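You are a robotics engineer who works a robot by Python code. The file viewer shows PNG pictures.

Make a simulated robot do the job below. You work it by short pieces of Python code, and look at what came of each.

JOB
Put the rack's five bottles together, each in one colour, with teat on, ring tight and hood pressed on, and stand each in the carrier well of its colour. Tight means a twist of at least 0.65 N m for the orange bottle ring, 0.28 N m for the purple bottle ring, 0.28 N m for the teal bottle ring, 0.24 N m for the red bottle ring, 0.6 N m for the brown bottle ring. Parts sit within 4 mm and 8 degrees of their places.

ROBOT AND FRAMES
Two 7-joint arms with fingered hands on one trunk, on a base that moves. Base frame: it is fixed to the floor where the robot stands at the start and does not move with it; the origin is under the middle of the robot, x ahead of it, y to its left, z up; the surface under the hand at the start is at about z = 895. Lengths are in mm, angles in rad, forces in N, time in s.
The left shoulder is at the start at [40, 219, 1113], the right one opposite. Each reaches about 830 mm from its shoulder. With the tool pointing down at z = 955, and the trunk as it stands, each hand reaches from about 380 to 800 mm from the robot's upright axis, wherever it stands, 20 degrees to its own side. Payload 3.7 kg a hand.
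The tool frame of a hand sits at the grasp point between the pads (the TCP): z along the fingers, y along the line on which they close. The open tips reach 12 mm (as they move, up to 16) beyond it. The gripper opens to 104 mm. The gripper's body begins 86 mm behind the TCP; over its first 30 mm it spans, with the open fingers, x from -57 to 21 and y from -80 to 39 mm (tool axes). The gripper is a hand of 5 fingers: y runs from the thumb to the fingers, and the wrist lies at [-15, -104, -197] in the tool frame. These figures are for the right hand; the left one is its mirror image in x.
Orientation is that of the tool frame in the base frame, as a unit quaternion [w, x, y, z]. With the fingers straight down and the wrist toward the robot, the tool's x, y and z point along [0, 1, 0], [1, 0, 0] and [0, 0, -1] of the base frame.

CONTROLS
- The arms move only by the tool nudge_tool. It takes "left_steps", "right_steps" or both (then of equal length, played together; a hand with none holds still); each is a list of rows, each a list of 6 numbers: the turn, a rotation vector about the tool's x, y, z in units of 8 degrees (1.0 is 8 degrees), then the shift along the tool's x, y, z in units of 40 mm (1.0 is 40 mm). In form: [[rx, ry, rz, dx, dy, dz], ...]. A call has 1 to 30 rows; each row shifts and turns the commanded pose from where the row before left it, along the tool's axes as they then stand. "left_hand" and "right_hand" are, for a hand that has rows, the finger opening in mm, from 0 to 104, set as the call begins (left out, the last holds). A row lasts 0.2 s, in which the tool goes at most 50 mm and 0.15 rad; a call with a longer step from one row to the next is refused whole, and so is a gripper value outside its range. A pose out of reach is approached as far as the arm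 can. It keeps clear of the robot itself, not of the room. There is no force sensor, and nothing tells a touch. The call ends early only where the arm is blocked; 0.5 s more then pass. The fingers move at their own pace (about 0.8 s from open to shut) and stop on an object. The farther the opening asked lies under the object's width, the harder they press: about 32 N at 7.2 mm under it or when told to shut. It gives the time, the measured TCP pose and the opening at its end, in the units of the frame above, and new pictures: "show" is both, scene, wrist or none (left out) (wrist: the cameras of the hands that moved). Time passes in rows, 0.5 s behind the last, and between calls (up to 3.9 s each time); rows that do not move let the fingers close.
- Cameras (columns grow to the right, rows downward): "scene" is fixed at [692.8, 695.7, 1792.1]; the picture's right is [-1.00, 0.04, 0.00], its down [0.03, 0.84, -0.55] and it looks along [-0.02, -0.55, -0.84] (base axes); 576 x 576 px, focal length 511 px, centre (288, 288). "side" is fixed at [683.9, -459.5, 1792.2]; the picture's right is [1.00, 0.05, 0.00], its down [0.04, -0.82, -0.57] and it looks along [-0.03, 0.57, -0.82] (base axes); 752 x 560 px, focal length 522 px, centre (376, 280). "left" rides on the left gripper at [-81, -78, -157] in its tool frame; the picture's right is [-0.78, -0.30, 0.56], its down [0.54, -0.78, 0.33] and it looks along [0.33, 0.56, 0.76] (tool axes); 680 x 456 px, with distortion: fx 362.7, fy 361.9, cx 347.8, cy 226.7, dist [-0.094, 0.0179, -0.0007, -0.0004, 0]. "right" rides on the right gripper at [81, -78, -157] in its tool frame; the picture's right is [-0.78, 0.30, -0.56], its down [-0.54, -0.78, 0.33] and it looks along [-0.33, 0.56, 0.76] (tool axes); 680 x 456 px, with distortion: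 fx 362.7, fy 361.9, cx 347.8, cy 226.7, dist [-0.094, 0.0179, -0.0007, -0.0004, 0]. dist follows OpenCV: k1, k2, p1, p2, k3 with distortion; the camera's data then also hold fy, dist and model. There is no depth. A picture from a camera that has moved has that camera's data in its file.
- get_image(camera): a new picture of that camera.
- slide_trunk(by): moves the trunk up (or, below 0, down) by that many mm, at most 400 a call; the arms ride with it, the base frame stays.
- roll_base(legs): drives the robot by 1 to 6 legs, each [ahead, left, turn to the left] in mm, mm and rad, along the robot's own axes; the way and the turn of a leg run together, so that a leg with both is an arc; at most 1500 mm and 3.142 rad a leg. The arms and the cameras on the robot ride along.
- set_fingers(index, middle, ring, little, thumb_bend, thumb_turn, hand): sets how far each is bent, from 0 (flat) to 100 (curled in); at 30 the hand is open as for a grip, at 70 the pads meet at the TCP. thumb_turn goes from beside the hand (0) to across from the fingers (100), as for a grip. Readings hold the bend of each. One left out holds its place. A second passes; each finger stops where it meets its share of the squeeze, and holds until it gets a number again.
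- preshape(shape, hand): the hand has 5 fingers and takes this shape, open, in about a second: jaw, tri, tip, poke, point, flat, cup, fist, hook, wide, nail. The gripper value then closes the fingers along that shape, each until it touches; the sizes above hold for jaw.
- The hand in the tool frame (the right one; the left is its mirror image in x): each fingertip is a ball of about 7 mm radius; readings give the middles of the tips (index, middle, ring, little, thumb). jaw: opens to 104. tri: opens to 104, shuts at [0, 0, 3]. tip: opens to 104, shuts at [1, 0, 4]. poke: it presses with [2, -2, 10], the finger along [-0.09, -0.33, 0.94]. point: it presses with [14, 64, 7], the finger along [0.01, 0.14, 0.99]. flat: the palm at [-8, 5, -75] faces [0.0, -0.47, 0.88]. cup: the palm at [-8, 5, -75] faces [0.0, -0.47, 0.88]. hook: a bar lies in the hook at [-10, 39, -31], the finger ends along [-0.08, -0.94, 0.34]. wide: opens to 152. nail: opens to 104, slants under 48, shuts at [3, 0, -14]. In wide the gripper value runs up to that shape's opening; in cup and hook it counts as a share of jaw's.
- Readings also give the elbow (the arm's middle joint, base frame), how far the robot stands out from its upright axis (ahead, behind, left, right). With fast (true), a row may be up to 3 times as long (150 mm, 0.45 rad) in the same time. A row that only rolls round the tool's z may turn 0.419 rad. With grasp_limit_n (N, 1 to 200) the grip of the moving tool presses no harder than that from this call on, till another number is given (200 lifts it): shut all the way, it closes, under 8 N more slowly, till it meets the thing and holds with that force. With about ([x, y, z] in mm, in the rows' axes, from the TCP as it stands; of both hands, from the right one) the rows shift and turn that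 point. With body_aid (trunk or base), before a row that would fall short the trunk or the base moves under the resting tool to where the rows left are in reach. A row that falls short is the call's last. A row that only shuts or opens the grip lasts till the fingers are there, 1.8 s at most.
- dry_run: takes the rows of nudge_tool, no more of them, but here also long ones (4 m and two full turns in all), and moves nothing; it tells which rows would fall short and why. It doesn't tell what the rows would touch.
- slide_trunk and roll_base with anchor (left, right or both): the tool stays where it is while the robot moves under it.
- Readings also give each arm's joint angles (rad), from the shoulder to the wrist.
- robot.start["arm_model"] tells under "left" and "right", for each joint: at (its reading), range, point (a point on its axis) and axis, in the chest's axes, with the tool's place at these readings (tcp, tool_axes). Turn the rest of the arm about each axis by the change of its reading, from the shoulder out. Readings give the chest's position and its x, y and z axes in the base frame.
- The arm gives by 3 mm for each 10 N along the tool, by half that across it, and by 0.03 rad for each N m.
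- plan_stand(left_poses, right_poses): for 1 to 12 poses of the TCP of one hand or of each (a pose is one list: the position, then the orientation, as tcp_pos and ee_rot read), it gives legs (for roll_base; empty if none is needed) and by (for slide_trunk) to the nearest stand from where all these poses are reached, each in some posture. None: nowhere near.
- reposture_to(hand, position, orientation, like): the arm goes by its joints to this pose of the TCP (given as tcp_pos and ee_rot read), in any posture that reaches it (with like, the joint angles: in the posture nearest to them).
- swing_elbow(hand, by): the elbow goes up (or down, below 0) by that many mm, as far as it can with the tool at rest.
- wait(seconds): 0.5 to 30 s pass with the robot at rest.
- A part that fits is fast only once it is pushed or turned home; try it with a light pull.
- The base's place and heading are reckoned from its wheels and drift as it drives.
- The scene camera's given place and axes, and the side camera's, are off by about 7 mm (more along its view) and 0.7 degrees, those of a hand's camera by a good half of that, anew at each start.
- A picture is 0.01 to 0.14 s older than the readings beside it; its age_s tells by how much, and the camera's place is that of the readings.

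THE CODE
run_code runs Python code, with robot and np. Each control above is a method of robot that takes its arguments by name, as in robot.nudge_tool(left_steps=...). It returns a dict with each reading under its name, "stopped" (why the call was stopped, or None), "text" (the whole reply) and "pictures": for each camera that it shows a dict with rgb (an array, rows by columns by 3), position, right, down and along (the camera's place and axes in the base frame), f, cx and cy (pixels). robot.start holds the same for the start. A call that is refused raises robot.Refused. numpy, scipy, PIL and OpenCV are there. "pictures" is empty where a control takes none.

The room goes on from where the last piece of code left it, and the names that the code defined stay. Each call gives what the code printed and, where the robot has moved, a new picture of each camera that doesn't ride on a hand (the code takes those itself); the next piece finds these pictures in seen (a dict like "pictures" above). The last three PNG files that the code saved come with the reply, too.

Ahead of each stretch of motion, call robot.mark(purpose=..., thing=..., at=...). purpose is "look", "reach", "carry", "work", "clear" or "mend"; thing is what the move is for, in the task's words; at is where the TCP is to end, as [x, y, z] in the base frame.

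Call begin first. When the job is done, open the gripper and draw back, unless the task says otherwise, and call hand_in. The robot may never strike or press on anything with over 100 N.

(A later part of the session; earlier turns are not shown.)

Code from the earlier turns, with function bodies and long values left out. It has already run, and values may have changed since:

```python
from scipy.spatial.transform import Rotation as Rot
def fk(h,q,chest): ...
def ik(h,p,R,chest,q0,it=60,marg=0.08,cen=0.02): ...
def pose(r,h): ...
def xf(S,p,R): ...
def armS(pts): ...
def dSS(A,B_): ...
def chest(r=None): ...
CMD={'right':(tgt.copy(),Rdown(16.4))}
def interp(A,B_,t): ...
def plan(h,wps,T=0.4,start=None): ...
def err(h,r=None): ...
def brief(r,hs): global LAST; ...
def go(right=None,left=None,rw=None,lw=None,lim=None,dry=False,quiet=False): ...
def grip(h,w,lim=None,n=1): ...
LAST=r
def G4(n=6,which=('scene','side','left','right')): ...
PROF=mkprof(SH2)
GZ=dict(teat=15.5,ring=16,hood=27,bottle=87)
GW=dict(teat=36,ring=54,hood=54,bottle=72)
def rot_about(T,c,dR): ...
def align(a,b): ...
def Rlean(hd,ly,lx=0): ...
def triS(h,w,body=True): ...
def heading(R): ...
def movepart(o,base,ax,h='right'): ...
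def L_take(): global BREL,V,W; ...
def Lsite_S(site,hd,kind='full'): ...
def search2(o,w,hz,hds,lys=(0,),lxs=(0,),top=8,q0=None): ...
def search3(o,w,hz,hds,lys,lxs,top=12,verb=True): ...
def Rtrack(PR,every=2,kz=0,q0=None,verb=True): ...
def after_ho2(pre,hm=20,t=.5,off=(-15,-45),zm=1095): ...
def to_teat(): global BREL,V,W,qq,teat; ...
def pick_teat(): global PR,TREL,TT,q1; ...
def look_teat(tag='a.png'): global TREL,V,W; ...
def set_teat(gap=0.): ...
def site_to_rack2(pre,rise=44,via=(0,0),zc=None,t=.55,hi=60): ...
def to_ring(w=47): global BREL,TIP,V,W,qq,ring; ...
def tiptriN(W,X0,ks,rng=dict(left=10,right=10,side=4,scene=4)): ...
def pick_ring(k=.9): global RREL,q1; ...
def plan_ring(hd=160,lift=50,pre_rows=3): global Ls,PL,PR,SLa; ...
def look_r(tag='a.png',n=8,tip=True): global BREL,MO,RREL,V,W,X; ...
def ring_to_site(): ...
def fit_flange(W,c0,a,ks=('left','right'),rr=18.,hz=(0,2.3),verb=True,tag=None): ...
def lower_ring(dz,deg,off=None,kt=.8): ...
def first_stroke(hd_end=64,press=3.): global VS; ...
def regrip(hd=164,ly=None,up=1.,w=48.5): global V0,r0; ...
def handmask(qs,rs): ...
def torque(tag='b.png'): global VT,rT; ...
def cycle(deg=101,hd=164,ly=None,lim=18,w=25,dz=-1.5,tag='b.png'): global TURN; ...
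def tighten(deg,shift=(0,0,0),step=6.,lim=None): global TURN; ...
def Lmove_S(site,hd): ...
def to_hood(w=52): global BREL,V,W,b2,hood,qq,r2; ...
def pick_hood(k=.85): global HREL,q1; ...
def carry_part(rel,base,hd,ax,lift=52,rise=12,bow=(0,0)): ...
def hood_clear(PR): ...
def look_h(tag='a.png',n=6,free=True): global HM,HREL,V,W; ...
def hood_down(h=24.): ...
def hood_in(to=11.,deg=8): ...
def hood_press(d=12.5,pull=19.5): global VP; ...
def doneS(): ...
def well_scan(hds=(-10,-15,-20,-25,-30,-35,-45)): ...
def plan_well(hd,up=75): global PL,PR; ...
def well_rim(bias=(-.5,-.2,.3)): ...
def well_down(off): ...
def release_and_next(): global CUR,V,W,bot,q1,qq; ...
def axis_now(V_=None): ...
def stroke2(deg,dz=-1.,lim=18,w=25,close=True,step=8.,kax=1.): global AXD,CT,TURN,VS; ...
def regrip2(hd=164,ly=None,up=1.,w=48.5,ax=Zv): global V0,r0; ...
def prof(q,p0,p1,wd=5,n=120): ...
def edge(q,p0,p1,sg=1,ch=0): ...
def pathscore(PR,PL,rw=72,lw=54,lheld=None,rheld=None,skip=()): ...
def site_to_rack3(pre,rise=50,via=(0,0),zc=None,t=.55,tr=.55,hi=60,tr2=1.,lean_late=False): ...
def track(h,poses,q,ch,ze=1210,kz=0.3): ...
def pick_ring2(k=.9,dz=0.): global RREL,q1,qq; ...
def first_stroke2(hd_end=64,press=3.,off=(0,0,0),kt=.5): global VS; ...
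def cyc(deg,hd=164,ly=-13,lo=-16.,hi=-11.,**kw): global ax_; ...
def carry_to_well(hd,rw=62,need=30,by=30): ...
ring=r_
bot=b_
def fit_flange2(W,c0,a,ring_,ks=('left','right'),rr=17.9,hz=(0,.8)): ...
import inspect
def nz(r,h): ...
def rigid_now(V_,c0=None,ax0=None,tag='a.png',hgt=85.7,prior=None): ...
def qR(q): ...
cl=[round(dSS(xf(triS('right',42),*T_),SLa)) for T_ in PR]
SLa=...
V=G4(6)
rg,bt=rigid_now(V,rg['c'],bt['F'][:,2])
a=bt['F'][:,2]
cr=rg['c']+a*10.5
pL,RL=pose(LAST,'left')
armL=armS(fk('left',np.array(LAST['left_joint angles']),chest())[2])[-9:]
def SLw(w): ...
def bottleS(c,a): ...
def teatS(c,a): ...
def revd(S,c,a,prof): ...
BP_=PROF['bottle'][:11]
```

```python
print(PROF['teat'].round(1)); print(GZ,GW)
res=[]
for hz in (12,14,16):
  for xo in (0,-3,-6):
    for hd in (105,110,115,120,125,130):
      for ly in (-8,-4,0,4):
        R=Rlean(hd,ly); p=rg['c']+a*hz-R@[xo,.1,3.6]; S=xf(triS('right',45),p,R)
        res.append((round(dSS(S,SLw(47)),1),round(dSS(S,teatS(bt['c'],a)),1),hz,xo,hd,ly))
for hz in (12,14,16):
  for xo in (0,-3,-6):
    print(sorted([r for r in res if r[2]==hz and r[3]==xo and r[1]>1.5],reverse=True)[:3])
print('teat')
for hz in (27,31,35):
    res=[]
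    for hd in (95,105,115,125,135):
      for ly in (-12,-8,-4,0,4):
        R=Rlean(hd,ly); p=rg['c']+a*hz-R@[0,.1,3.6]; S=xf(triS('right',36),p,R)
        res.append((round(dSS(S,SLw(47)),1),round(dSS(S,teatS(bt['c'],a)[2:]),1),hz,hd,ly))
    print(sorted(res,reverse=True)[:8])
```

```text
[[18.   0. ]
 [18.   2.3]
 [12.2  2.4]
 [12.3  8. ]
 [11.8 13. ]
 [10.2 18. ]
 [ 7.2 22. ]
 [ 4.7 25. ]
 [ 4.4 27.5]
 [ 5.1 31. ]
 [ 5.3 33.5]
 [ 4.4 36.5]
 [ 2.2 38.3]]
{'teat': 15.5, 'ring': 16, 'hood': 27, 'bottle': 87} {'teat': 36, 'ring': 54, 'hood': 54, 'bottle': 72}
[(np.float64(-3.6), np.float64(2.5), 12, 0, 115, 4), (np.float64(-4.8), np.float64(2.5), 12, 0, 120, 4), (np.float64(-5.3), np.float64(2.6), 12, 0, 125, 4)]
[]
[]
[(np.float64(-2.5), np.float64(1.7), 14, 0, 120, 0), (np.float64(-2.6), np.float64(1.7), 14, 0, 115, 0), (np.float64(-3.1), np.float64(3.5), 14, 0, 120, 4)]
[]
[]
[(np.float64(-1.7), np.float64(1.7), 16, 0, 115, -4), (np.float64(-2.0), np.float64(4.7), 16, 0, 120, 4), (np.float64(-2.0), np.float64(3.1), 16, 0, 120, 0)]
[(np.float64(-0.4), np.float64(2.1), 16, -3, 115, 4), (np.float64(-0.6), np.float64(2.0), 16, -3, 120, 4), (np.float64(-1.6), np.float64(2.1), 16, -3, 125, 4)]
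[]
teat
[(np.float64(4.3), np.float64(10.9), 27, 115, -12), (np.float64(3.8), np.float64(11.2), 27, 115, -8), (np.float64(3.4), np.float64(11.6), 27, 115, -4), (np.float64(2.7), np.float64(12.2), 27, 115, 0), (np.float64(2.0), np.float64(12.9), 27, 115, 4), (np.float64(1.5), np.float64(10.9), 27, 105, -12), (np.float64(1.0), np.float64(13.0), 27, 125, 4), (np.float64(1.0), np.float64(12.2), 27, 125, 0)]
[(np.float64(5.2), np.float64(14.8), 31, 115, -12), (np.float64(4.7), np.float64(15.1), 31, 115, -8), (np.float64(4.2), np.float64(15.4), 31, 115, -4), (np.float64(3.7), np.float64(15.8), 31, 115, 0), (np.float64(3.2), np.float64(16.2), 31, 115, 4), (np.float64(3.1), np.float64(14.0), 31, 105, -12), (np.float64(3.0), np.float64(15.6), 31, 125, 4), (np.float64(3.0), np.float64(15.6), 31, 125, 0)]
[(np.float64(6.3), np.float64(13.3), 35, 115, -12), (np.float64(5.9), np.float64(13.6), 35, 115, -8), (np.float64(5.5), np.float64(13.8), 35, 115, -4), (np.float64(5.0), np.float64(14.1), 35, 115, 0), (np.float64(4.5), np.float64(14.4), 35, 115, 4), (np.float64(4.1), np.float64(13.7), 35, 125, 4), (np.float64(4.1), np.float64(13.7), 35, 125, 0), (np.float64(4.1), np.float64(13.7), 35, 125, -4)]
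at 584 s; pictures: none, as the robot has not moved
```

```python
TP=PROF['teat']
def clr(T,w,c=None,a_=None,Lw=47):
    c=bt['c'] if c is None else c; a_=bt['F'][:,2] if a_ is None else a_
    S=xf(triS('right',w),*T); RP=np.vstack([[0,0],PROF['ring'],[12,20]])
    return dict(L=round(dSS(S,SLw(Lw)),1),ring=round(revd(S,c+a_*85.7,a_,RP[1:]).min(),1),teat=round(revd(S,c+a_*101.3,a_,TP).min(),1),sh=round(revd(S,c,a_,BP_).min(),1))
eR=err('right')[0]; print(eR)
p0,R0=pose(LAST,'right'); eR=np.array([.5,3.2,-2.])
Rg=Rlean(117,-1); pg=rg['c']+a*30.5-Rg@[0,0,3.6]
Rm=interp((p0,R0),(pg,Rg),.6)[1]; pm=p0+[3,3,17]
for t in np.linspace(0,1,5): T=interp((p0,R0),(pm,Rm),t); print(T[0].round(1),clr(T,49))
print()
for t in np.linspace(0,1,6): T=interp((pm,Rm),(pg,Rg),t); print(T[0].round(1),clr(T,35))
print(clr((pg,Rg),18))
piv=pL+RL@np.array([7.5,0,3.]); print('pivot',piv, 'dist from axis',np.linalg.norm(np.cross(piv-bt['c'],a)))
at=np.array([-.01,-.02,1.]); at/=np.linalg.norm(at); dR=align(a,at)
for t in (0,.5,1):
    dRt=Rot.from_rotvec(Rot.from_matrix(dR).as_rotvec()*t).as_matrix(); T=rot_about((pg,Rg),piv,dRt); c_=piv+dRt@(bt['c']-piv)
    q,e,_,_=ik('right',T[0],T[1],chest(),np.array(LAST['right_joint angles']),marg=.1)
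    print(T[0].round(1),clr(T,18,c_,dRt@a),c_.round(1),q.round(2),round(e,1))
```

```text
[ 0.75  2.62 -2.66]
[ 506.1   39.3 1158.2] {'L': np.float64(3.9), 'ring': np.float64(-2.7), 'teat': np.float64(-5.6), 'sh': np.float64(9.2)}
[ 506.8   40.  1162.4] {'L': np.float64(6.8), 'ring': np.float64(-0.4), 'teat': np.float64(-1.5), 'sh': np.float64(13.4)}
[ 507.6   40.8 1166.7] {'L': np.float64(9.5), 'ring': np.float64(2.2), 'teat': np.float64(2.7), 'sh': np.float64(17.6)}
[ 508.4   41.6 1171. ] {'L': np.float64(12.1), 'ring': np.float64(5.6), 'teat': np.float64(6.8), 'sh': np.float64(21.7)}
[ 509.1   42.3 1175.2] {'L': np.float64(14.5), 'ring': np.float64(9.3), 'teat': np.float64(10.9), 'sh': np.float64(25.8)}

[ 509.1   42.3 1175.2] {'L': np.float64(18.1), 'ring': np.float64(5.1), 'teat': np.float64(6.2), 'sh': np.float64(22.6)}
[ 513.    44.  1174.6] {'L': np.float64(15.3), 'ring': np.float64(5.3), 'teat': np.float64(5.4), 'sh': np.float64(21.7)}
[ 516.8   45.7 1174. ] {'L': np.float64(12.7), 'ring': np.float64(4.5), 'teat': np.float64(5.2), 'sh': np.float64(21.1)}
[ 520.7   47.4 1173.4] {'L': np.float64(10.2), 'ring': np.float64(3.8), 'teat': np.float64(5.4), 'sh': np.float64(20.7)}
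[ 524.5   49.1 1172.8] {'L': np.float64(7.3), 'ring': np.float64(3.0), 'teat': np.float64(5.0), 'sh': np.float64(20.7)}
[ 528.4   50.8 1172.2] {'L': np.float64(4.4), 'ring': np.float64(2.3), 'teat': np.float64(4.3), 'sh': np.float64(20.8)}
{'L': np.float64(7.5), 'ring': np.float64(-0.4), 'teat': np.float64(-3.1), 'sh': np.float64(19.8)}
pivot [ 507.95   40.66 1099.87] dist from axis 0.42398574299851716
[ 528.4   50.8 1172.2] {'L': np.float64(7.5), 'ring': np.float64(-0.4), 'teat': np.float64(-3.1), 'sh': np.float64(19.8)} [ 495.7   33.9 1058.4] [ 1.67  0.13 -1.24  1.42  1.98 -1.38 -0.61] 0.1
[ 517.5   44.5 1175. ] {'L': np.float64(17.7), 'ring': np.float64(-0.4), 'teat': np.float64(-3.1), 'sh': np.float64(19.8)} [ 502.    37.4 1056.6] [ 1.71  0.24 -1.28  1.64  1.9  -1.22 -0.56] 0.0
[ 506.2   38.2 1175.6] {'L': np.float64(27.7), 'ring': np.float64(-0.4), 'teat': np.float64(-3.1), 'sh': np.float64(19.8)} [ 508.5   41.1 1056.1] [ 1.78  0.33 -1.35  1.85  1.8  -1.05 -0.49] 0.1
at 584 s; pictures: none, as the robot has not moved
```

```python
robot.mark(purpose='mend',thing='orange bottle',at=(pg-eR).tolist())
go(right=plan('right',[(pm-eR,Rm,50)],T=.2))
V=G4(5); rg,bt=rigid_now(V,rg['c'],bt['F'][:,2],tag=None); a=bt['F'][:,2]
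assert np.linalg.norm(rg['c']-[519.9,46.4,1139.6])<4
pg=rg['c']+a*30.8-Rg@[0,0,3.6]; eR=.5*(eR+err('right')[0])
go(right=plan('right',[(pg-eR,Rg,50)],T=.2),rw=36); brief(LAST,['left'])
V=G4(5); rg,bt=rigid_now(V,rg['c'],bt['F'][:,2]); a=bt['F'][:,2]
print('bulb in R',(V['right']['T'][1].T@(rg['c']+a*30.8-V['right']['T'][0])).round(1))
```

```text
t585.0 R tcp [508.3, 40.7, 1175.0] err [-0.3  1.6 -2.2] mrad [-2. -5. -8.] w 49.8 q [ 1.91  0.25 -1.51  1.63  2.1  -1.1  -0.41] el [ 504. -343. 1334.] z1228.7 
rigid base [ 498.6   37.5 1059.7] axis [0.21 0.09 0.97] moved [-1.7  0.   2.9  3.6 -4.5] sd [0.3 0.3 0.3 0.1 0.1] cost/n 0.07 off [[0.4, 0.1], [-0.6, -0.9], [-0.0, -0.3], [0.2, 0.2]]
ring [ 516.2   44.8 1143.2] in R [-10.6   2.1  21.5] in L [33.4 -3.  36.9] [-0.62  0.04 -0.78]
Traceback (most recent call last):
  File "code306", line 4, in <module>
    assert np.linalg.norm(rg['c']-[519.9,46.4,1139.6])<4
           ^^^^^^^^^^^^^^^^^^^^^^^^^^^^^^^^^^^^^^^^^^^^^
AssertionError
at 585 s; pictures: scene, side
```

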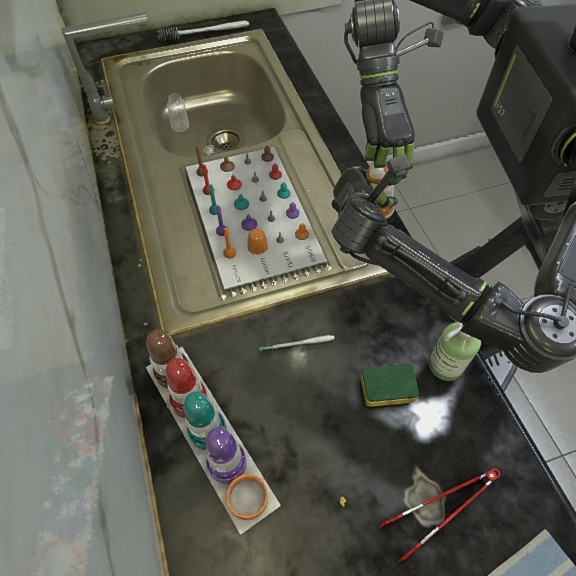

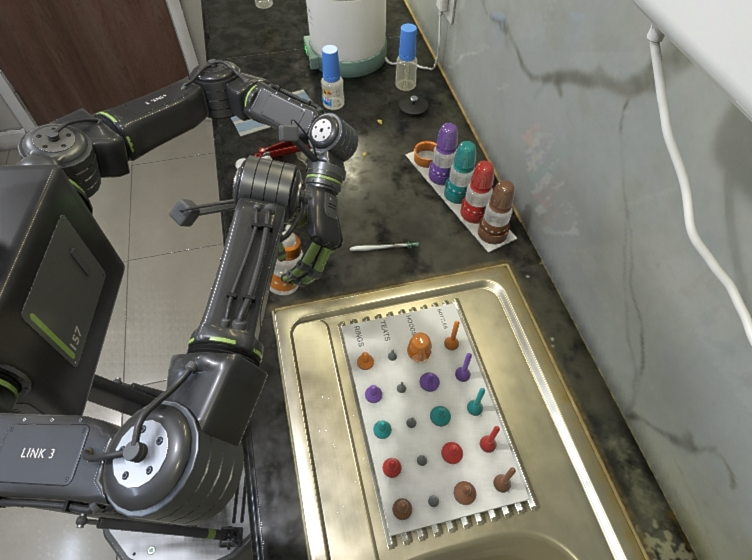

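```python
rg,bt=rigid_now(V,rg['c'],bt['F'][:,2]); a=bt['F'][:,2]; pL,RL=pose(LAST,'left'); print(pL,LAST['left_fingertips'])
res=[]
for hz in (11,13):
  for xo in (0,-2):
    for hd in (105,110,115,120,125,130):
      for ly in (-8,-4,0,4):
        R=Rlean(hd,ly); p=rg['c']+a*hz-R@[xo,.1,3.6]; c_=clr((p,R),47); c2=clr((p,R),38,Lw=60)
        res.append((float(c_['L']),float(c2['L']),float(round(dSS(xf(triS('right',47),p,R),teatS(bt['c'],a)[2:]),1)),hz,xo,hd,ly))
for hz in (11,13):
  for xo in (0,-2):
    print(sorted([r for r in res if r[3]==hz and r[4]==xo and r[2]>2],reverse=True)[:5])
```

```text
rigid base [ 498.6   37.5 1059.7] axis [0.21 0.09 0.97] moved [-0.  0.  0.  0. -0.] sd [0.3 0.3 0.3 0.1 0.1] cost/n 0.067 off [[0.4, 0.1], [-0.7, -0.9], [-0.0, -0.3], [0.3, 0.2]]
ring [ 516.2   44.8 1143.2] in R [-10.6   2.1  21.5] in L [33.4 -3.  36.9] [-0.62  0.04 -0.78]
[ 506.9   39.8 1109.2] [[-9.1, 28.5, 3.9], [9.3, 30.8, 3.7], [24.9, -4.2, -65.3], [36.9, -6.3, -70.8], [0.0, -30.6, 3.2]]
[(2.3, 2.3, 3.1, 11, 0, 120, 0), (1.2, 3.0, 3.0, 11, 0, 115, 0), (0.5, 2.4, 3.2, 11, 0, 125, 0), (-0.3, 1.4, 3.0, 11, 0, 110, 0), (-0.8, -0.8, 5.4, 11, 0, 115, 4)]
[(0.3, 1.2, 3.5, 11, -2, 110, 4), (0.1, 0.1, 3.5, 11, -2, 115, 4), (-0.1, 0.1, 3.9, 11, -2, 130, 4), (-0.8, -0.8, 3.7, 11, -2, 125, 4), (-0.8, -0.8, 3.5, 11, -2, 120, 4)]
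[(3.3, 3.9, 3.9, 13, 0, 120, 0), (2.0, 4.1, 3.9, 13, 0, 115, 0), (0.9, 3.6, 4.1, 13, 0, 125, 0), (0.8, 0.8, 6.1, 13, 0, 115, 4), (0.7, 2.0, 3.9, 13, 0, 110, 0)]
[(2.6, 4.9, 2.2, 13, -2, 125, 0), (1.5, 1.5, 4.2, 13, -2, 115, 4), (1.1, 2.7, 4.2, 13, -2, 110, 4), (0.7, 0.7, 4.4, 13, -2, 125, 4), (0.7, 0.7, 4.2, 13, -2, 120, 4)]
at 585 s; pictures: a.png
```

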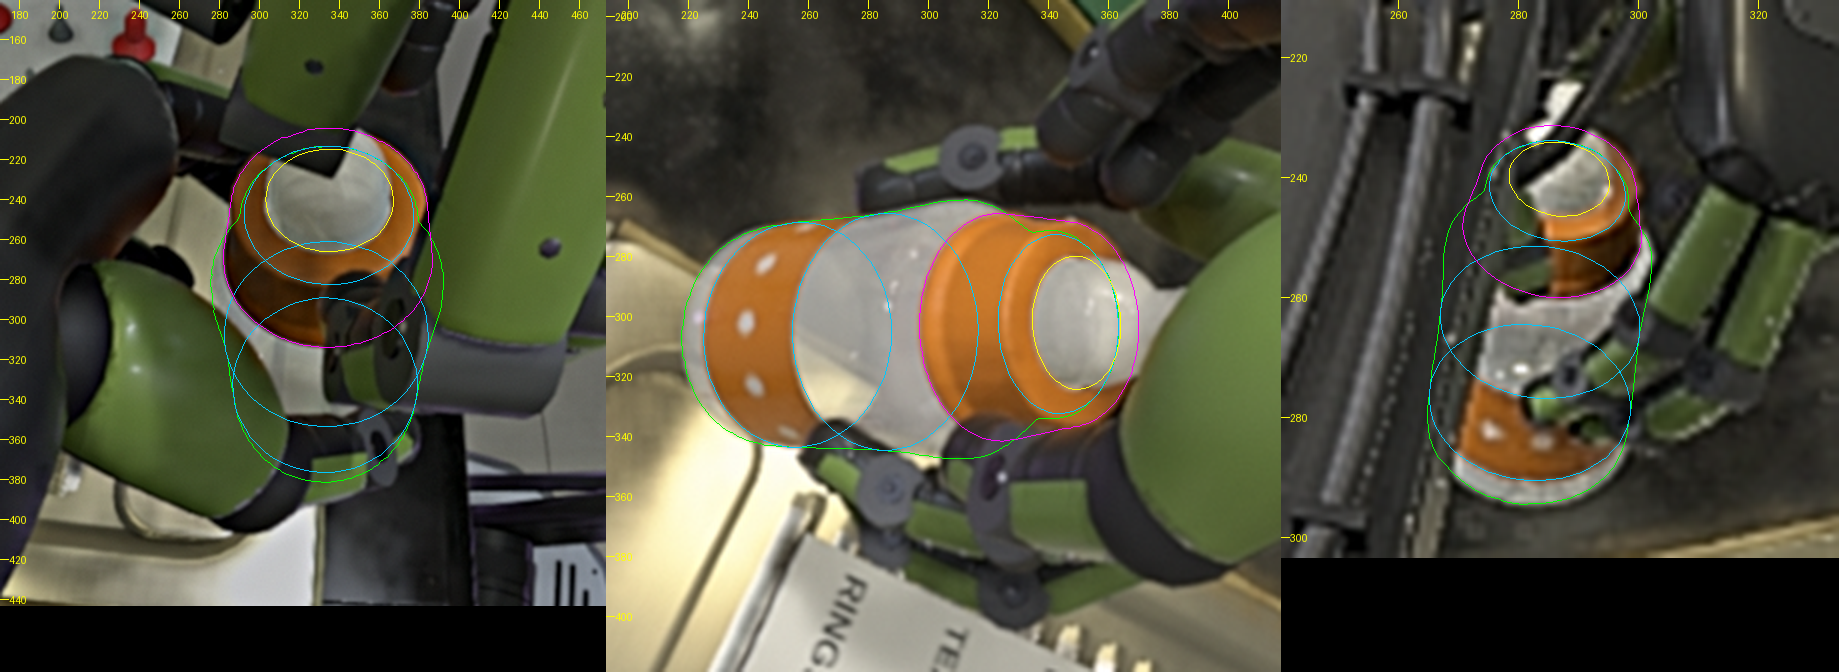

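```python
eR=np.array([.2,2.8,-2.]); p0,R0=pose(LAST,'right')
Rg=Rlean(119,-1); pg=rg['c']+a*12.3-Rg@[.0,.1,3.6]; pa=pg+a*14+Rg@[2,0,0]
PR=plan('right',[(pa-eR,Rg,50),(pg-eR,Rg,35)],T=.2)
for T in PR: print(T[0].round(1),{k:float(v) for k,v in clr((T[0]+eR,T[1]),48).items()})
cs=[clr((T[0]+eR,T[1]),48) for T in PR]; assert min(c_['L'] for c_ in cs)>1.5 and min(c_['ring'] for c_ in cs)>0.3
robot.mark(purpose='mend',thing='orange bottle ring',at=PR[-1][0].tolist())
go(right=PR,rw=48); brief(LAST,['left'])
V=G4(5); rg,bt=rigid_now(V,rg['c'],bt['F'][:,2]); a=bt['F'][:,2]
```

```text
[ 511.8   40.3 1176.4] {'L': 13.4, 'ring': 6.7, 'teat': 8.3, 'sh': 21.4}
[ 517.9   42.5 1174.6] {'L': 10.1, 'ring': 6.1, 'teat': 8.0, 'sh': 19.4}
[ 519.3   43.1 1169.8] {'L': 7.3, 'ring': 4.2, 'teat': 6.3, 'sh': 15.2}
[ 518.8   43.  1163.8] {'L': 4.4, 'ring': 2.9, 'teat': 5.0, 'sh': 10.4}
[ 518.6   42.9 1160.8] {'L': 3.1, 'ring': 2.3, 'teat': 3.9, 'sh': 8.1}
t586.5 R tcp [518.8, 45.9, 1158.1] err [ 0.2  3.  -2.7] mrad [-6. -3. -7.] w 48.6 q [ 1.82  0.19 -1.48  1.48  2.18 -1.21 -0.69] el [ 514. -323. 1309.] z1227.7 
t586.5 L tcp [507.2, 39.8, 1109.1] err [0.4 0.7 3.7] mrad [-1. -1. -1.] w 40.9 q [ 1.34  0.93 -1.26  1.74  2.38 -1.23 -0.06] el [ 336.  386. 1186.] z1227.7 
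rigid base [ 498.5   37.2 1060. ] axis [0.21 0.09 0.97] moved [-0.1 -0.   0.2 -0.4  0. ] sd [0.3 0.3 0.5 0.1 0.1] cost/n 0.059 off [[0.1, -0.0], [0.0, 0.0], [0.1, -0.4], [0.1, -0.1]]
ring [ 516.2   45.  1143.5] in R [ 0.  -0.2  3.4] in L [32.6 -2.8 37. ] [-0.62  0.04 -0.78]
at 587 s; pictures: scene, side, a.png
```

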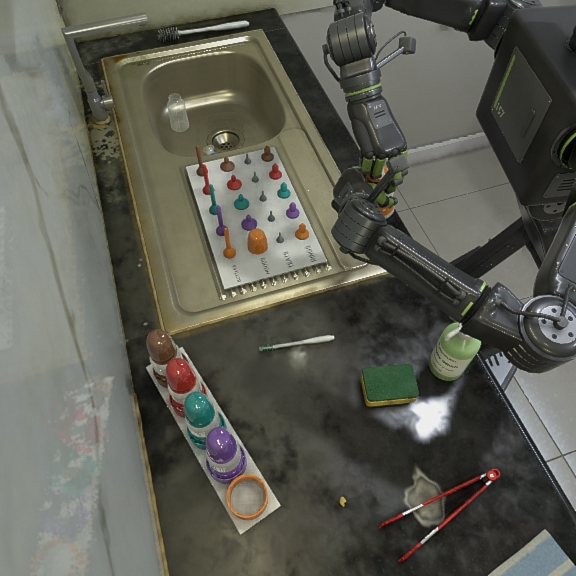

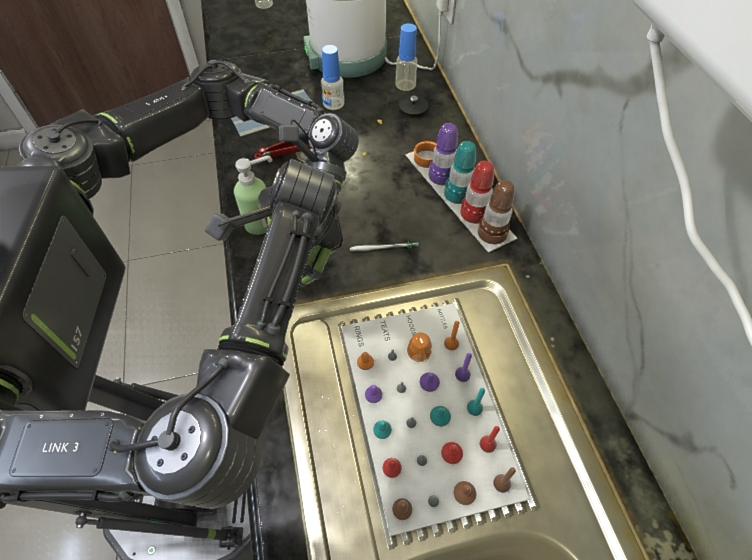

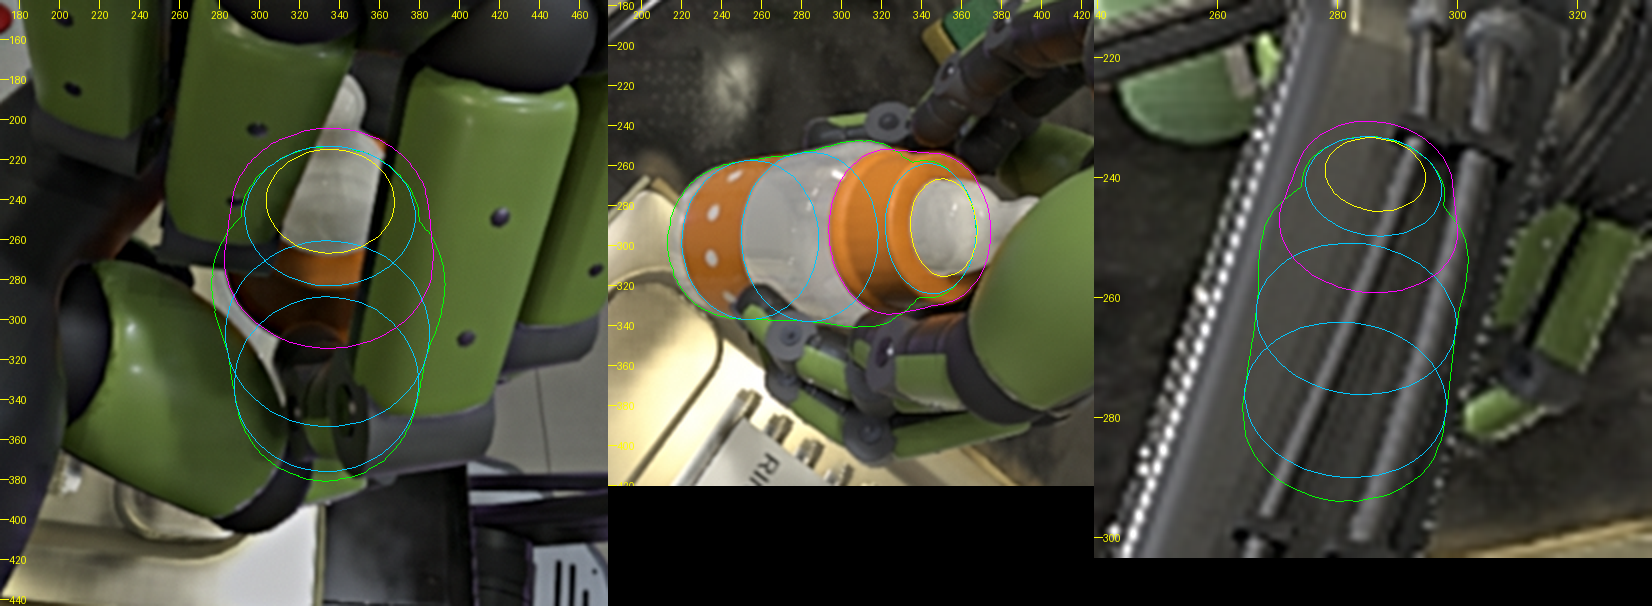

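```python
import types
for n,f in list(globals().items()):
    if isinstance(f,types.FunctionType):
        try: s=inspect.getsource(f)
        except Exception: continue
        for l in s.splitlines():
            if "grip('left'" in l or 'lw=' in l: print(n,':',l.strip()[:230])
pL,RL=pose(LAST,'left'); nL=np.array([.63,0,-.78])
bT=pL+RL@(np.array([37.9,-.3,33.3])-1.2*nL); at=np.array([0,-.01,1.]); at/=np.linalg.norm(at); print('target base',bT.round(1),'ring',(bT+at*85.7).round(1), RL@np.array([-.78,-.01,-.63]))
Tt=movepart(bt,bT,at); print(Tt[0],heading(Tt[1]))
for t in np.linspace(0,1,5):
    T=interp(CMD['right'],Tt,t); dR=T[1]@CMD['right'][1].T; c_=T[0]+dR@(bt['c']-CMD['right'][0]); a_=dR@a
    SL_=xf(triS('left',60),pL,RL)
    print({k:float(v) for k,v in clr((T[0]+eR,T[1]),38,c_,a_,Lw=60).items()},'L fingers to bottle',revd(SL_,c_,a_,BP_).min().round(1))
print(Rtrack(plan('right',[(Tt[0],Tt[1],30,.35)],T=.2),every=1)[:3])
```

```text
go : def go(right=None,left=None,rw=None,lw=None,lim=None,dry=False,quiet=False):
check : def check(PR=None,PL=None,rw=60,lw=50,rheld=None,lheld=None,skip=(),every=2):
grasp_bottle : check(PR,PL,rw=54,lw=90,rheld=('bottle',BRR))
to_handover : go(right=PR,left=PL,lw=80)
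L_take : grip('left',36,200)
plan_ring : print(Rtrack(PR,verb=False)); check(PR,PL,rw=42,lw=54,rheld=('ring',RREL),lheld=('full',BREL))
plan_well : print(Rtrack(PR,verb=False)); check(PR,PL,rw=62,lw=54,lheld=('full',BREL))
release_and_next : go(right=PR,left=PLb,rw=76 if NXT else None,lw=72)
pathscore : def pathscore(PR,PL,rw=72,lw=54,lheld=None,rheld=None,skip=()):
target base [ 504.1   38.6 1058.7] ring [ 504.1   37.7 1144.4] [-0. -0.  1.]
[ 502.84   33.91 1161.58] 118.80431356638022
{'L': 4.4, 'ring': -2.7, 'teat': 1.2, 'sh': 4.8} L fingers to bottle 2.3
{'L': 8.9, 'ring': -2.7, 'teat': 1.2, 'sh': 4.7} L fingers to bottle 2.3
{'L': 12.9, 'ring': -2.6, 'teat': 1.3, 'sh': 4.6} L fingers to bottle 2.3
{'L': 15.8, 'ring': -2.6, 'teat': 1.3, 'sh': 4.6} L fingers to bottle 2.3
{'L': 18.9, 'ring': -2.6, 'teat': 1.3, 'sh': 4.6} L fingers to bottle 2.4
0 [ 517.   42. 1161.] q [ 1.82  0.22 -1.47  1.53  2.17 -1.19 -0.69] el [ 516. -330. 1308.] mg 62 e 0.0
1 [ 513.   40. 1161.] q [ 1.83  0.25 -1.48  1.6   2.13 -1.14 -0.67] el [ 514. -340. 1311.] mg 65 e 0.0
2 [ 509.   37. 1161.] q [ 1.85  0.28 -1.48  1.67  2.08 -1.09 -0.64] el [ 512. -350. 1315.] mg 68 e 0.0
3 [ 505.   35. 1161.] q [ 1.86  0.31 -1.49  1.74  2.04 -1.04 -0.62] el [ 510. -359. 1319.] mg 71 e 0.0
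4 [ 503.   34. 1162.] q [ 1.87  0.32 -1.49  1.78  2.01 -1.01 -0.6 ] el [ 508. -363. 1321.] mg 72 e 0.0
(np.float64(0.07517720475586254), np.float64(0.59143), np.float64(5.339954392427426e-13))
at 587 s; pictures: none, as the robot has not moved
```

```python
robot.mark(purpose='mend',thing='orange bottle',at=Tt[0].tolist())
r=grip('right',25,20); ft=np.array(r['right_fingertips'])
assert 31<r['right_grip_width']<38 and abs(ft[0,1]-ft[1,1])<3.5 and abs(ft[4,0])<3, 'bad grip'
grip('left',60)
go(right=plan('right',[(Tt[0],Tt[1],40,.45)],T=.2)); brief(LAST,['left']); print(LAST['right_fingertips'])
V=G4(4); rg,bt=rigid_now(V,bT+at*85.7,at,tag=None); rg,bt=rigid_now(V,rg['c'],bt['F'][:,2]); a=bt['F'][:,2]
```

```text
t587.6 R tcp [518.7, 45.8, 1158.6] err [ 0.1  2.9 -2.2] mrad [-5. -5. -7.] w 34.1 q [ 1.82  0.19 -1.48  1.48  2.18 -1.21 -0.69] el [ 514. -323. 1309.] z1227.7 
   tips [8.9, 23.9, 4.2] [-9.0, 24.6, 2.9] [0.4, -26.8, 3.2] [56.0, 58.0, 98.0, 99.0, 56.0, 100.0]
t588.9 L tcp [507.2, 39.7, 1109.2] err [0.4 0.6 3.8] mrad [-1. -1. -1.] w 60.6 q [ 1.34  0.93 -1.26  1.74  2.38 -1.23 -0.06] el [ 336.  386. 1186.] z1227.7 
   tips [-8.4, 36.9, 3.9] [8.5, 37.5, 4.2] [0.3, -39.1, 2.8] [47.0, 47.0, 96.0, 98.0, 48.0, 99.0]
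t590.1 R tcp [503.0, 37.0, 1159.5] err [ 0.2  3.1 -2.1] mrad [-5. -4. -6.] w 33.9 q [ 1.89  0.31 -1.51  1.77  2.01 -1.   -0.59] el [ 506. -359. 1323.] z1227.5 
t590.1 L tcp [507.0, 39.8, 1109.2] err [0.2 0.7 3.8] mrad [-1. -1. -1.] w 60.0 q [ 1.34  0.93 -1.26  1.74  2.38 -1.23 -0.06] el [ 336.  386. 1186.] z1227.5 
[[8.9, 23.9, 4.2], [-9.3, 22.8, 3.3], [-25.2, -3.3, -64.9], [-36.7, -5.1, -71.2], [1.4, -26.1, 3.2]]
rigid base [ 502.8   38.7 1058.1] axis [ 0.01 -0.02  1.  ] moved [-0.5 -0.3 -0.6  0.5  0.7] sd [0.2 0.2 0.3 0.1 0.1] cost/n 0.066 off [[0.5, -0.0], [-1.0, -1.0], [0.1, -0.4], [0.1, 0.5]]
ring [ 503.9   37.1 1143.8] in R [ 0.3 -1.3  5. ] in L [37.  -1.4 34.6] [-0.78  0.01 -0.63]
rigid base [ 502.8   38.7 1058.1] axis [ 0.01 -0.02  1.  ] moved [-0. -0.  0.  0.  0.] sd [0.2 0.2 0.3 0.1 0.1] cost/n 0.066 off [[0.5, -0.0], [-1.0, -1.0], [0.1, -0.4], [0.1, 0.5]]
ring [ 503.9   37.1 1143.8] in R [ 0.3 -1.3  5. ] in L [37.  -1.4 34.6] [-0.78  0.01 -0.63]
at 590 s; pictures: scene, side, a.png
```

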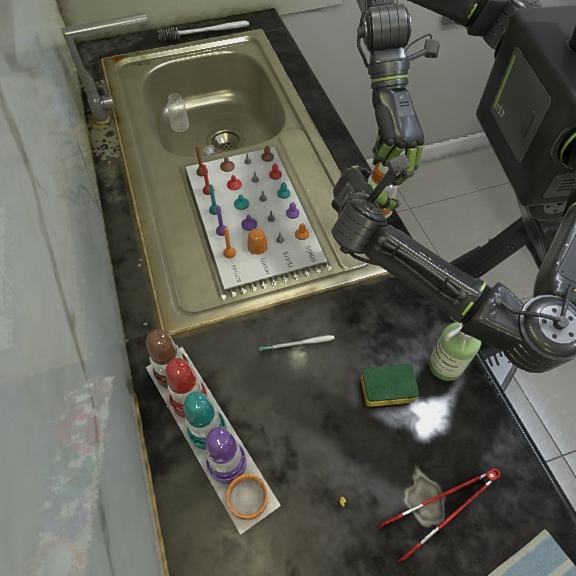

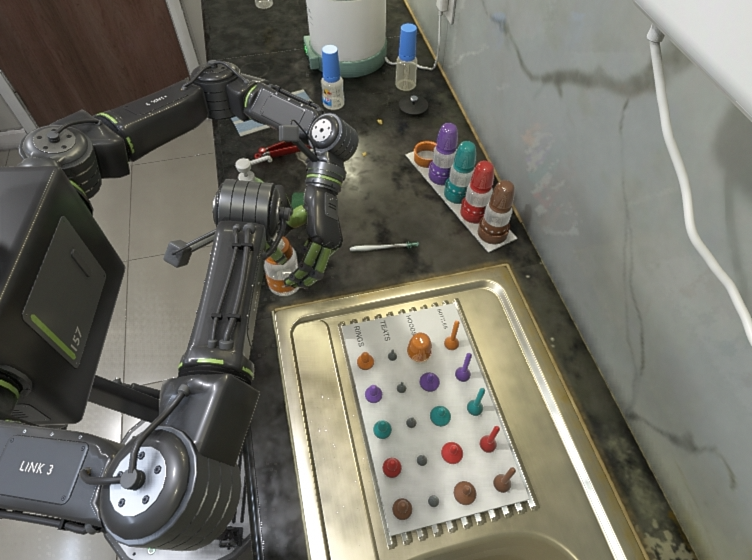

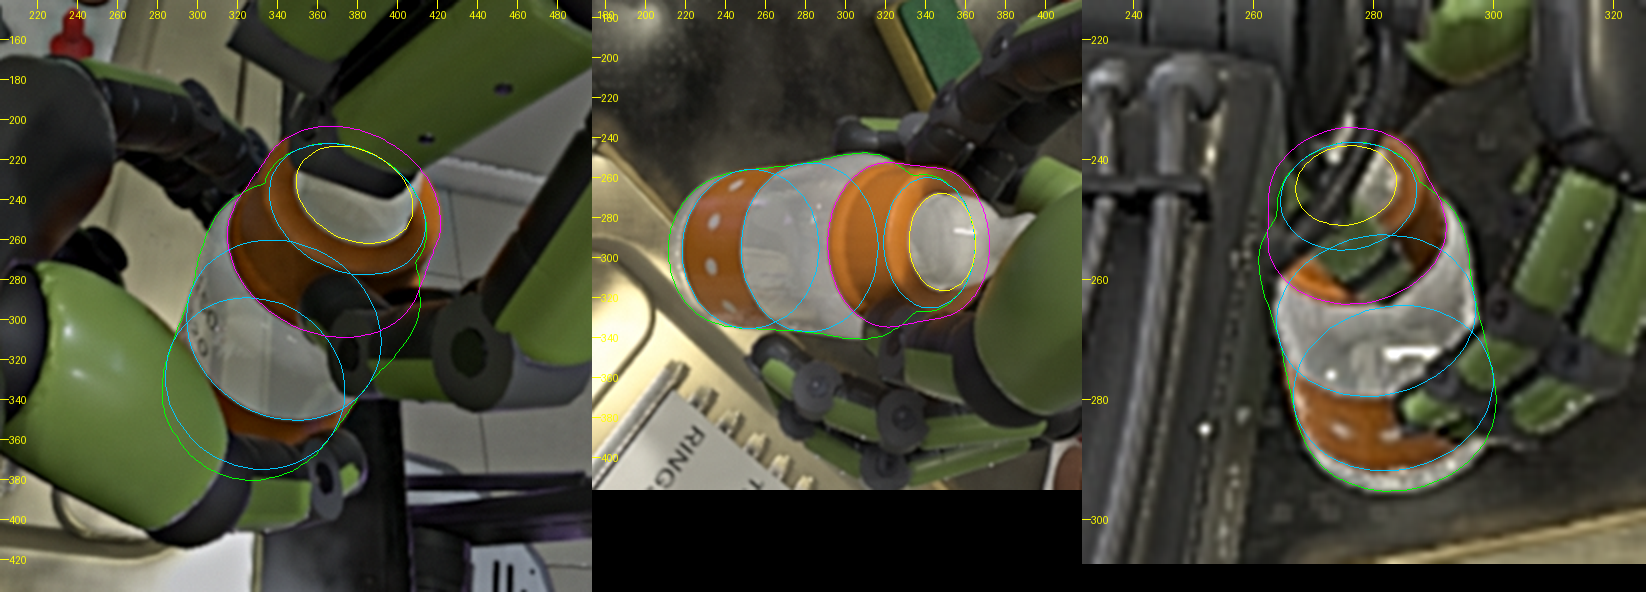

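```python
robot.mark(purpose='mend',thing='orange bottle',at=CMD['left'][0].tolist())
r=grip('left',36,200); assert 39<r['left_grip_width']<45
ring['c']=rg['c'].copy(); ring['F']=rg['F'].copy(); bot['c']=bt['c'].copy(); bot['F']=bt['F'].copy()
SLa=np.vstack([xf(triS('left',54),*CMD['left']),armS(fk('left',np.array(LAST['left_joint angles']),chest())[2])[-9:]])
AX=np.array([504.2,33.5,1145.3]); ax_=np.array([.005,-.015,1.]); ax_/=np.linalg.norm(ax_)
d=regrip2(117,-7,up=0.,ax=ax_); brief(LAST,['left']); print(LAST['left_fingertips'])
V=G4(5); rg,bt=rigid_now(V,ring['c'],bot['F'][:,2]); a=bt['F'][:,2]
```

```text
t591.2 L tcp [506.9, 39.8, 1109.1] err [0.1 0.7 3.7] mrad [-1. -1. -1.] w 42.5 q [ 1.34  0.93 -1.26  1.74  2.38 -1.23 -0.06] el [ 336.  383. 1185.] z1227.5 
   tips [-9.6, 31.7, 4.8] [10.6, 31.0, 3.1] [0.4, -31.4, 2.8] [51.0, 52.0, 98.0, 100.0, 55.0, 100.0]
   clear [18, 18, 17, 17] end off 0.0 0.0
t593.1 R tcp [505.0, 37.1, 1159.0] err [ 0.9  3.8 -1.4] mrad [-2. -7. -7.] w 48.2 q [ 1.85  0.29 -1.49  1.69  2.09 -1.06 -0.59] el [ 512. -354. 1316.] z1227.5 
   free: ring [ 505.    37.  1143.6] ax [ 0.02 -0.01  1.  ] ring-mouth [  0.1  -0.2 -15.5] in hand [-0.5 -0.7  3.3]
t593.1 L tcp [506.6, 39.4, 1109.3] err [-0.2  0.3  3.9] mrad [-1. -1. -1.] w 42.0 q [ 1.34  0.93 -1.26  1.74  2.38 -1.23 -0.06] el [ 336.  382. 1187.] z1227.5 
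[[-7.6, 31.3, 3.9], [8.9, 31.2, 3.7], [25.2, -3.9, -64.8], [36.8, -5.1, -70.4], [0.4, -31.4, 2.8]]
rigid base [ 503.3   37.8 1057.8] axis [ 0.02 -0.01  1.  ] moved [ 0.1  0.1 -0.1 -0.2  0.1] sd [0.3 0.2 0.3 0.1 0.1] cost/n 0.065 off [[0.2, -0.1], [-0.5, -0.6], [-0.3, -0.3], [-0.2, -0.1]]
ring [ 505.2   37.2 1143.4] in R [-0.7 -0.5  3.5] in L [37.6 -0.5 34.6] [-0.77  0.01 -0.64]
at 593 s; pictures: scene, side, a.png
```

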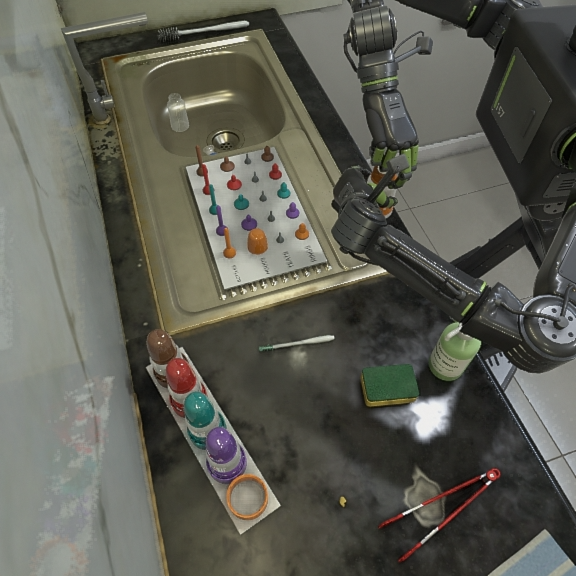

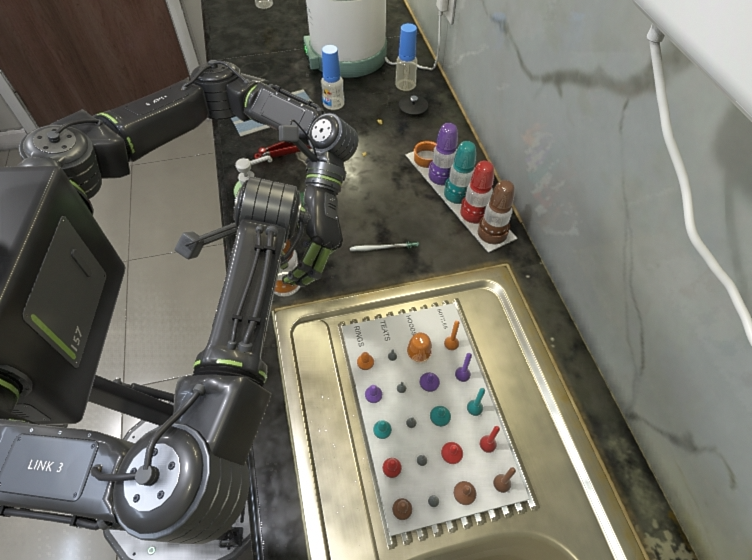

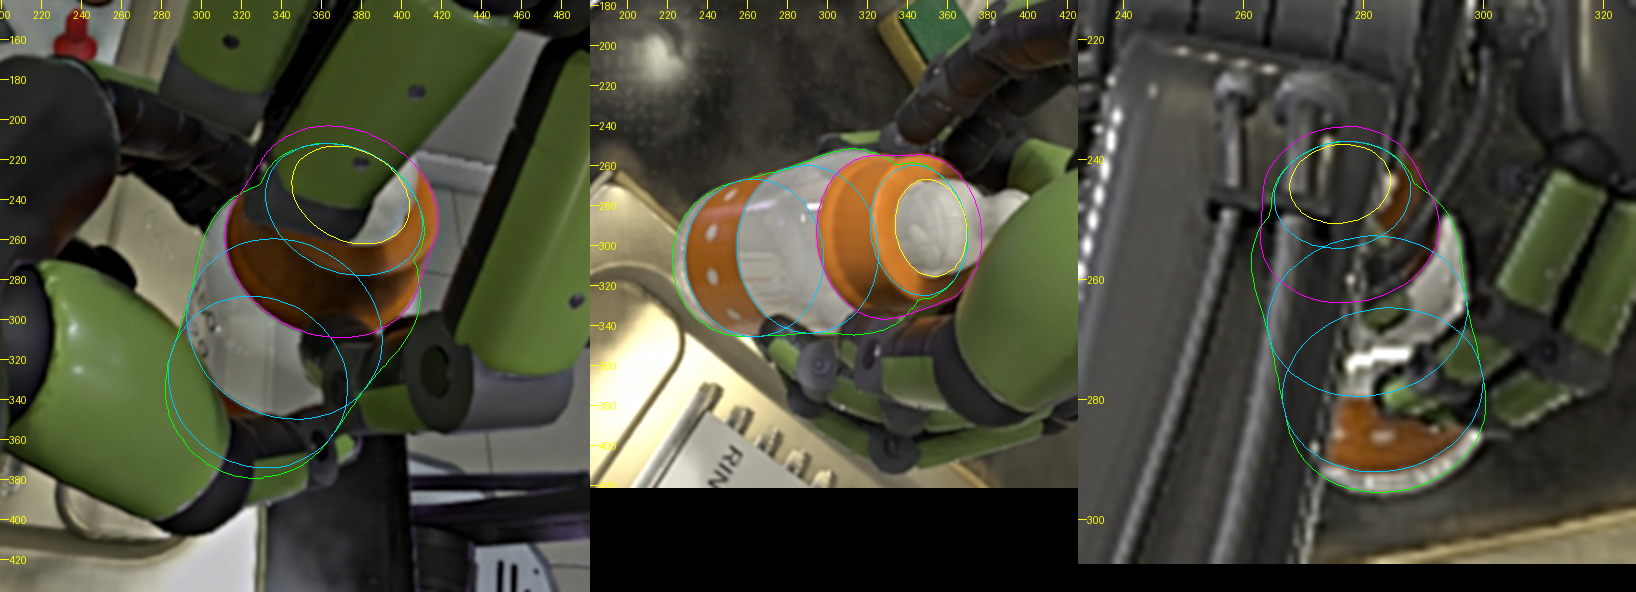

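```python
def status():
    global V,rg,bt
    ft=LAST['right_fingertips']; print('   R tips',ft[0],ft[1],ft[4],'L tips',LAST['left_fingertips'][0],LAST['left_fingertips'][1],LAST['left_fingertips'][4])
    V=G4(5); rg,bt=rigid_now(V,rg['c'],bt['F'][:,2],tag=None); rg,bt=rigid_now(V,rg['c'],bt['F'][:,2])
stroke2(27,dz=-.6,lim=200,w=19,kax=.8,step=6.8); status()
```

```text
clear [21, 18, 16, 14, 13] [0.18 0.65 0.  ] CT [-0.4 -0.4  3.3] axis [ 0.02 -0.    1.  ]
t594.2 R tcp [504.3, 35.7, 1158.2] err [ 0.2  2.4 -2.2] mrad [ -2.  -5. -12.] w 28.9 q [ 1.85  0.29 -1.49  1.69  2.09 -1.06 -0.59] el [ 512. -354. 1316.] z1227.5 
   tips [9.7, 22.3, 3.7] [-8.2, 23.7, 4.4] [1.1, -25.9, 3.0] [57.0, 57.0, 98.0, 99.0, 56.0, 100.0]
t595.7 R tcp [503.1, 38.3, 1157.2] err [-1.1  4.6 -2.6] mrad [-5. -7. 10.] w 25.6 q [ 2.04  0.31 -1.66  1.86  1.85 -0.86  0.06] el [ 488. -362. 1368.] z1228.8 
t595.7 L tcp [506.9, 39.8, 1109.7] err [0.1 0.7 4.3] mrad [ -1.   1. -13.] w 43.0 q [ 1.34  0.92 -1.26  1.73  2.38 -1.24 -0.06] el [ 343.  384. 1187.] z1228.8 
   turned 528 heading 90
left n 230 inl 155 rot mrad [  3.5   0.8 -12.3] shift [ 0.2 -0.8  0.5]
   TWIST ~ 0.41 N m; R wrist 10 L wrist -13 thumb x -8.1
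   R tips [9.9, 21.2, 4.2] [-8.7, 25.9, 4.4] [-8.1, -24.0, 1.9] L tips [-10.3, 32.4, 4.1] [7.1, 32.6, 5.2] [4.2, -28.9, 2.1]
rigid base [ 504.7   34.6 1057. ] axis [0.04 0.05 1.  ] moved [ 2.3  0.1 -0.9 -3.2  0.9] sd [0.3 0.3 0.4 0.1 0.1] cost/n 0.083 off [[0.3, 0.1], [-0.7, -0.9], [-0.3, -0.4], [-0.3, 0.3]]
ring [ 507.9   38.8 1142.5] in R [-5.3  0.6  4.4] in L [37.7  2.8 36.6] [-0.74 -0.03 -0.67]
rigid base [ 504.8   34.7 1057.5] axis [0.04 0.05 1.  ] moved [ 0.1 -0.   0.6  0.1 -0.1] sd [0.2 0.3 0.4 0.1 0.1] cost/n 0.067 off [[0.4, 0.2], [-0.7, -1.2], [-0.1, -0.4], [-0.0, 0.3]]
ring [ 508.    38.7 1143.1] in R [-5.5  0.5  3.8] in L [37.4  2.8 36.1] [-0.74 -0.03 -0.67]
at 596 s; pictures: scene, side, b.png, a.png
```

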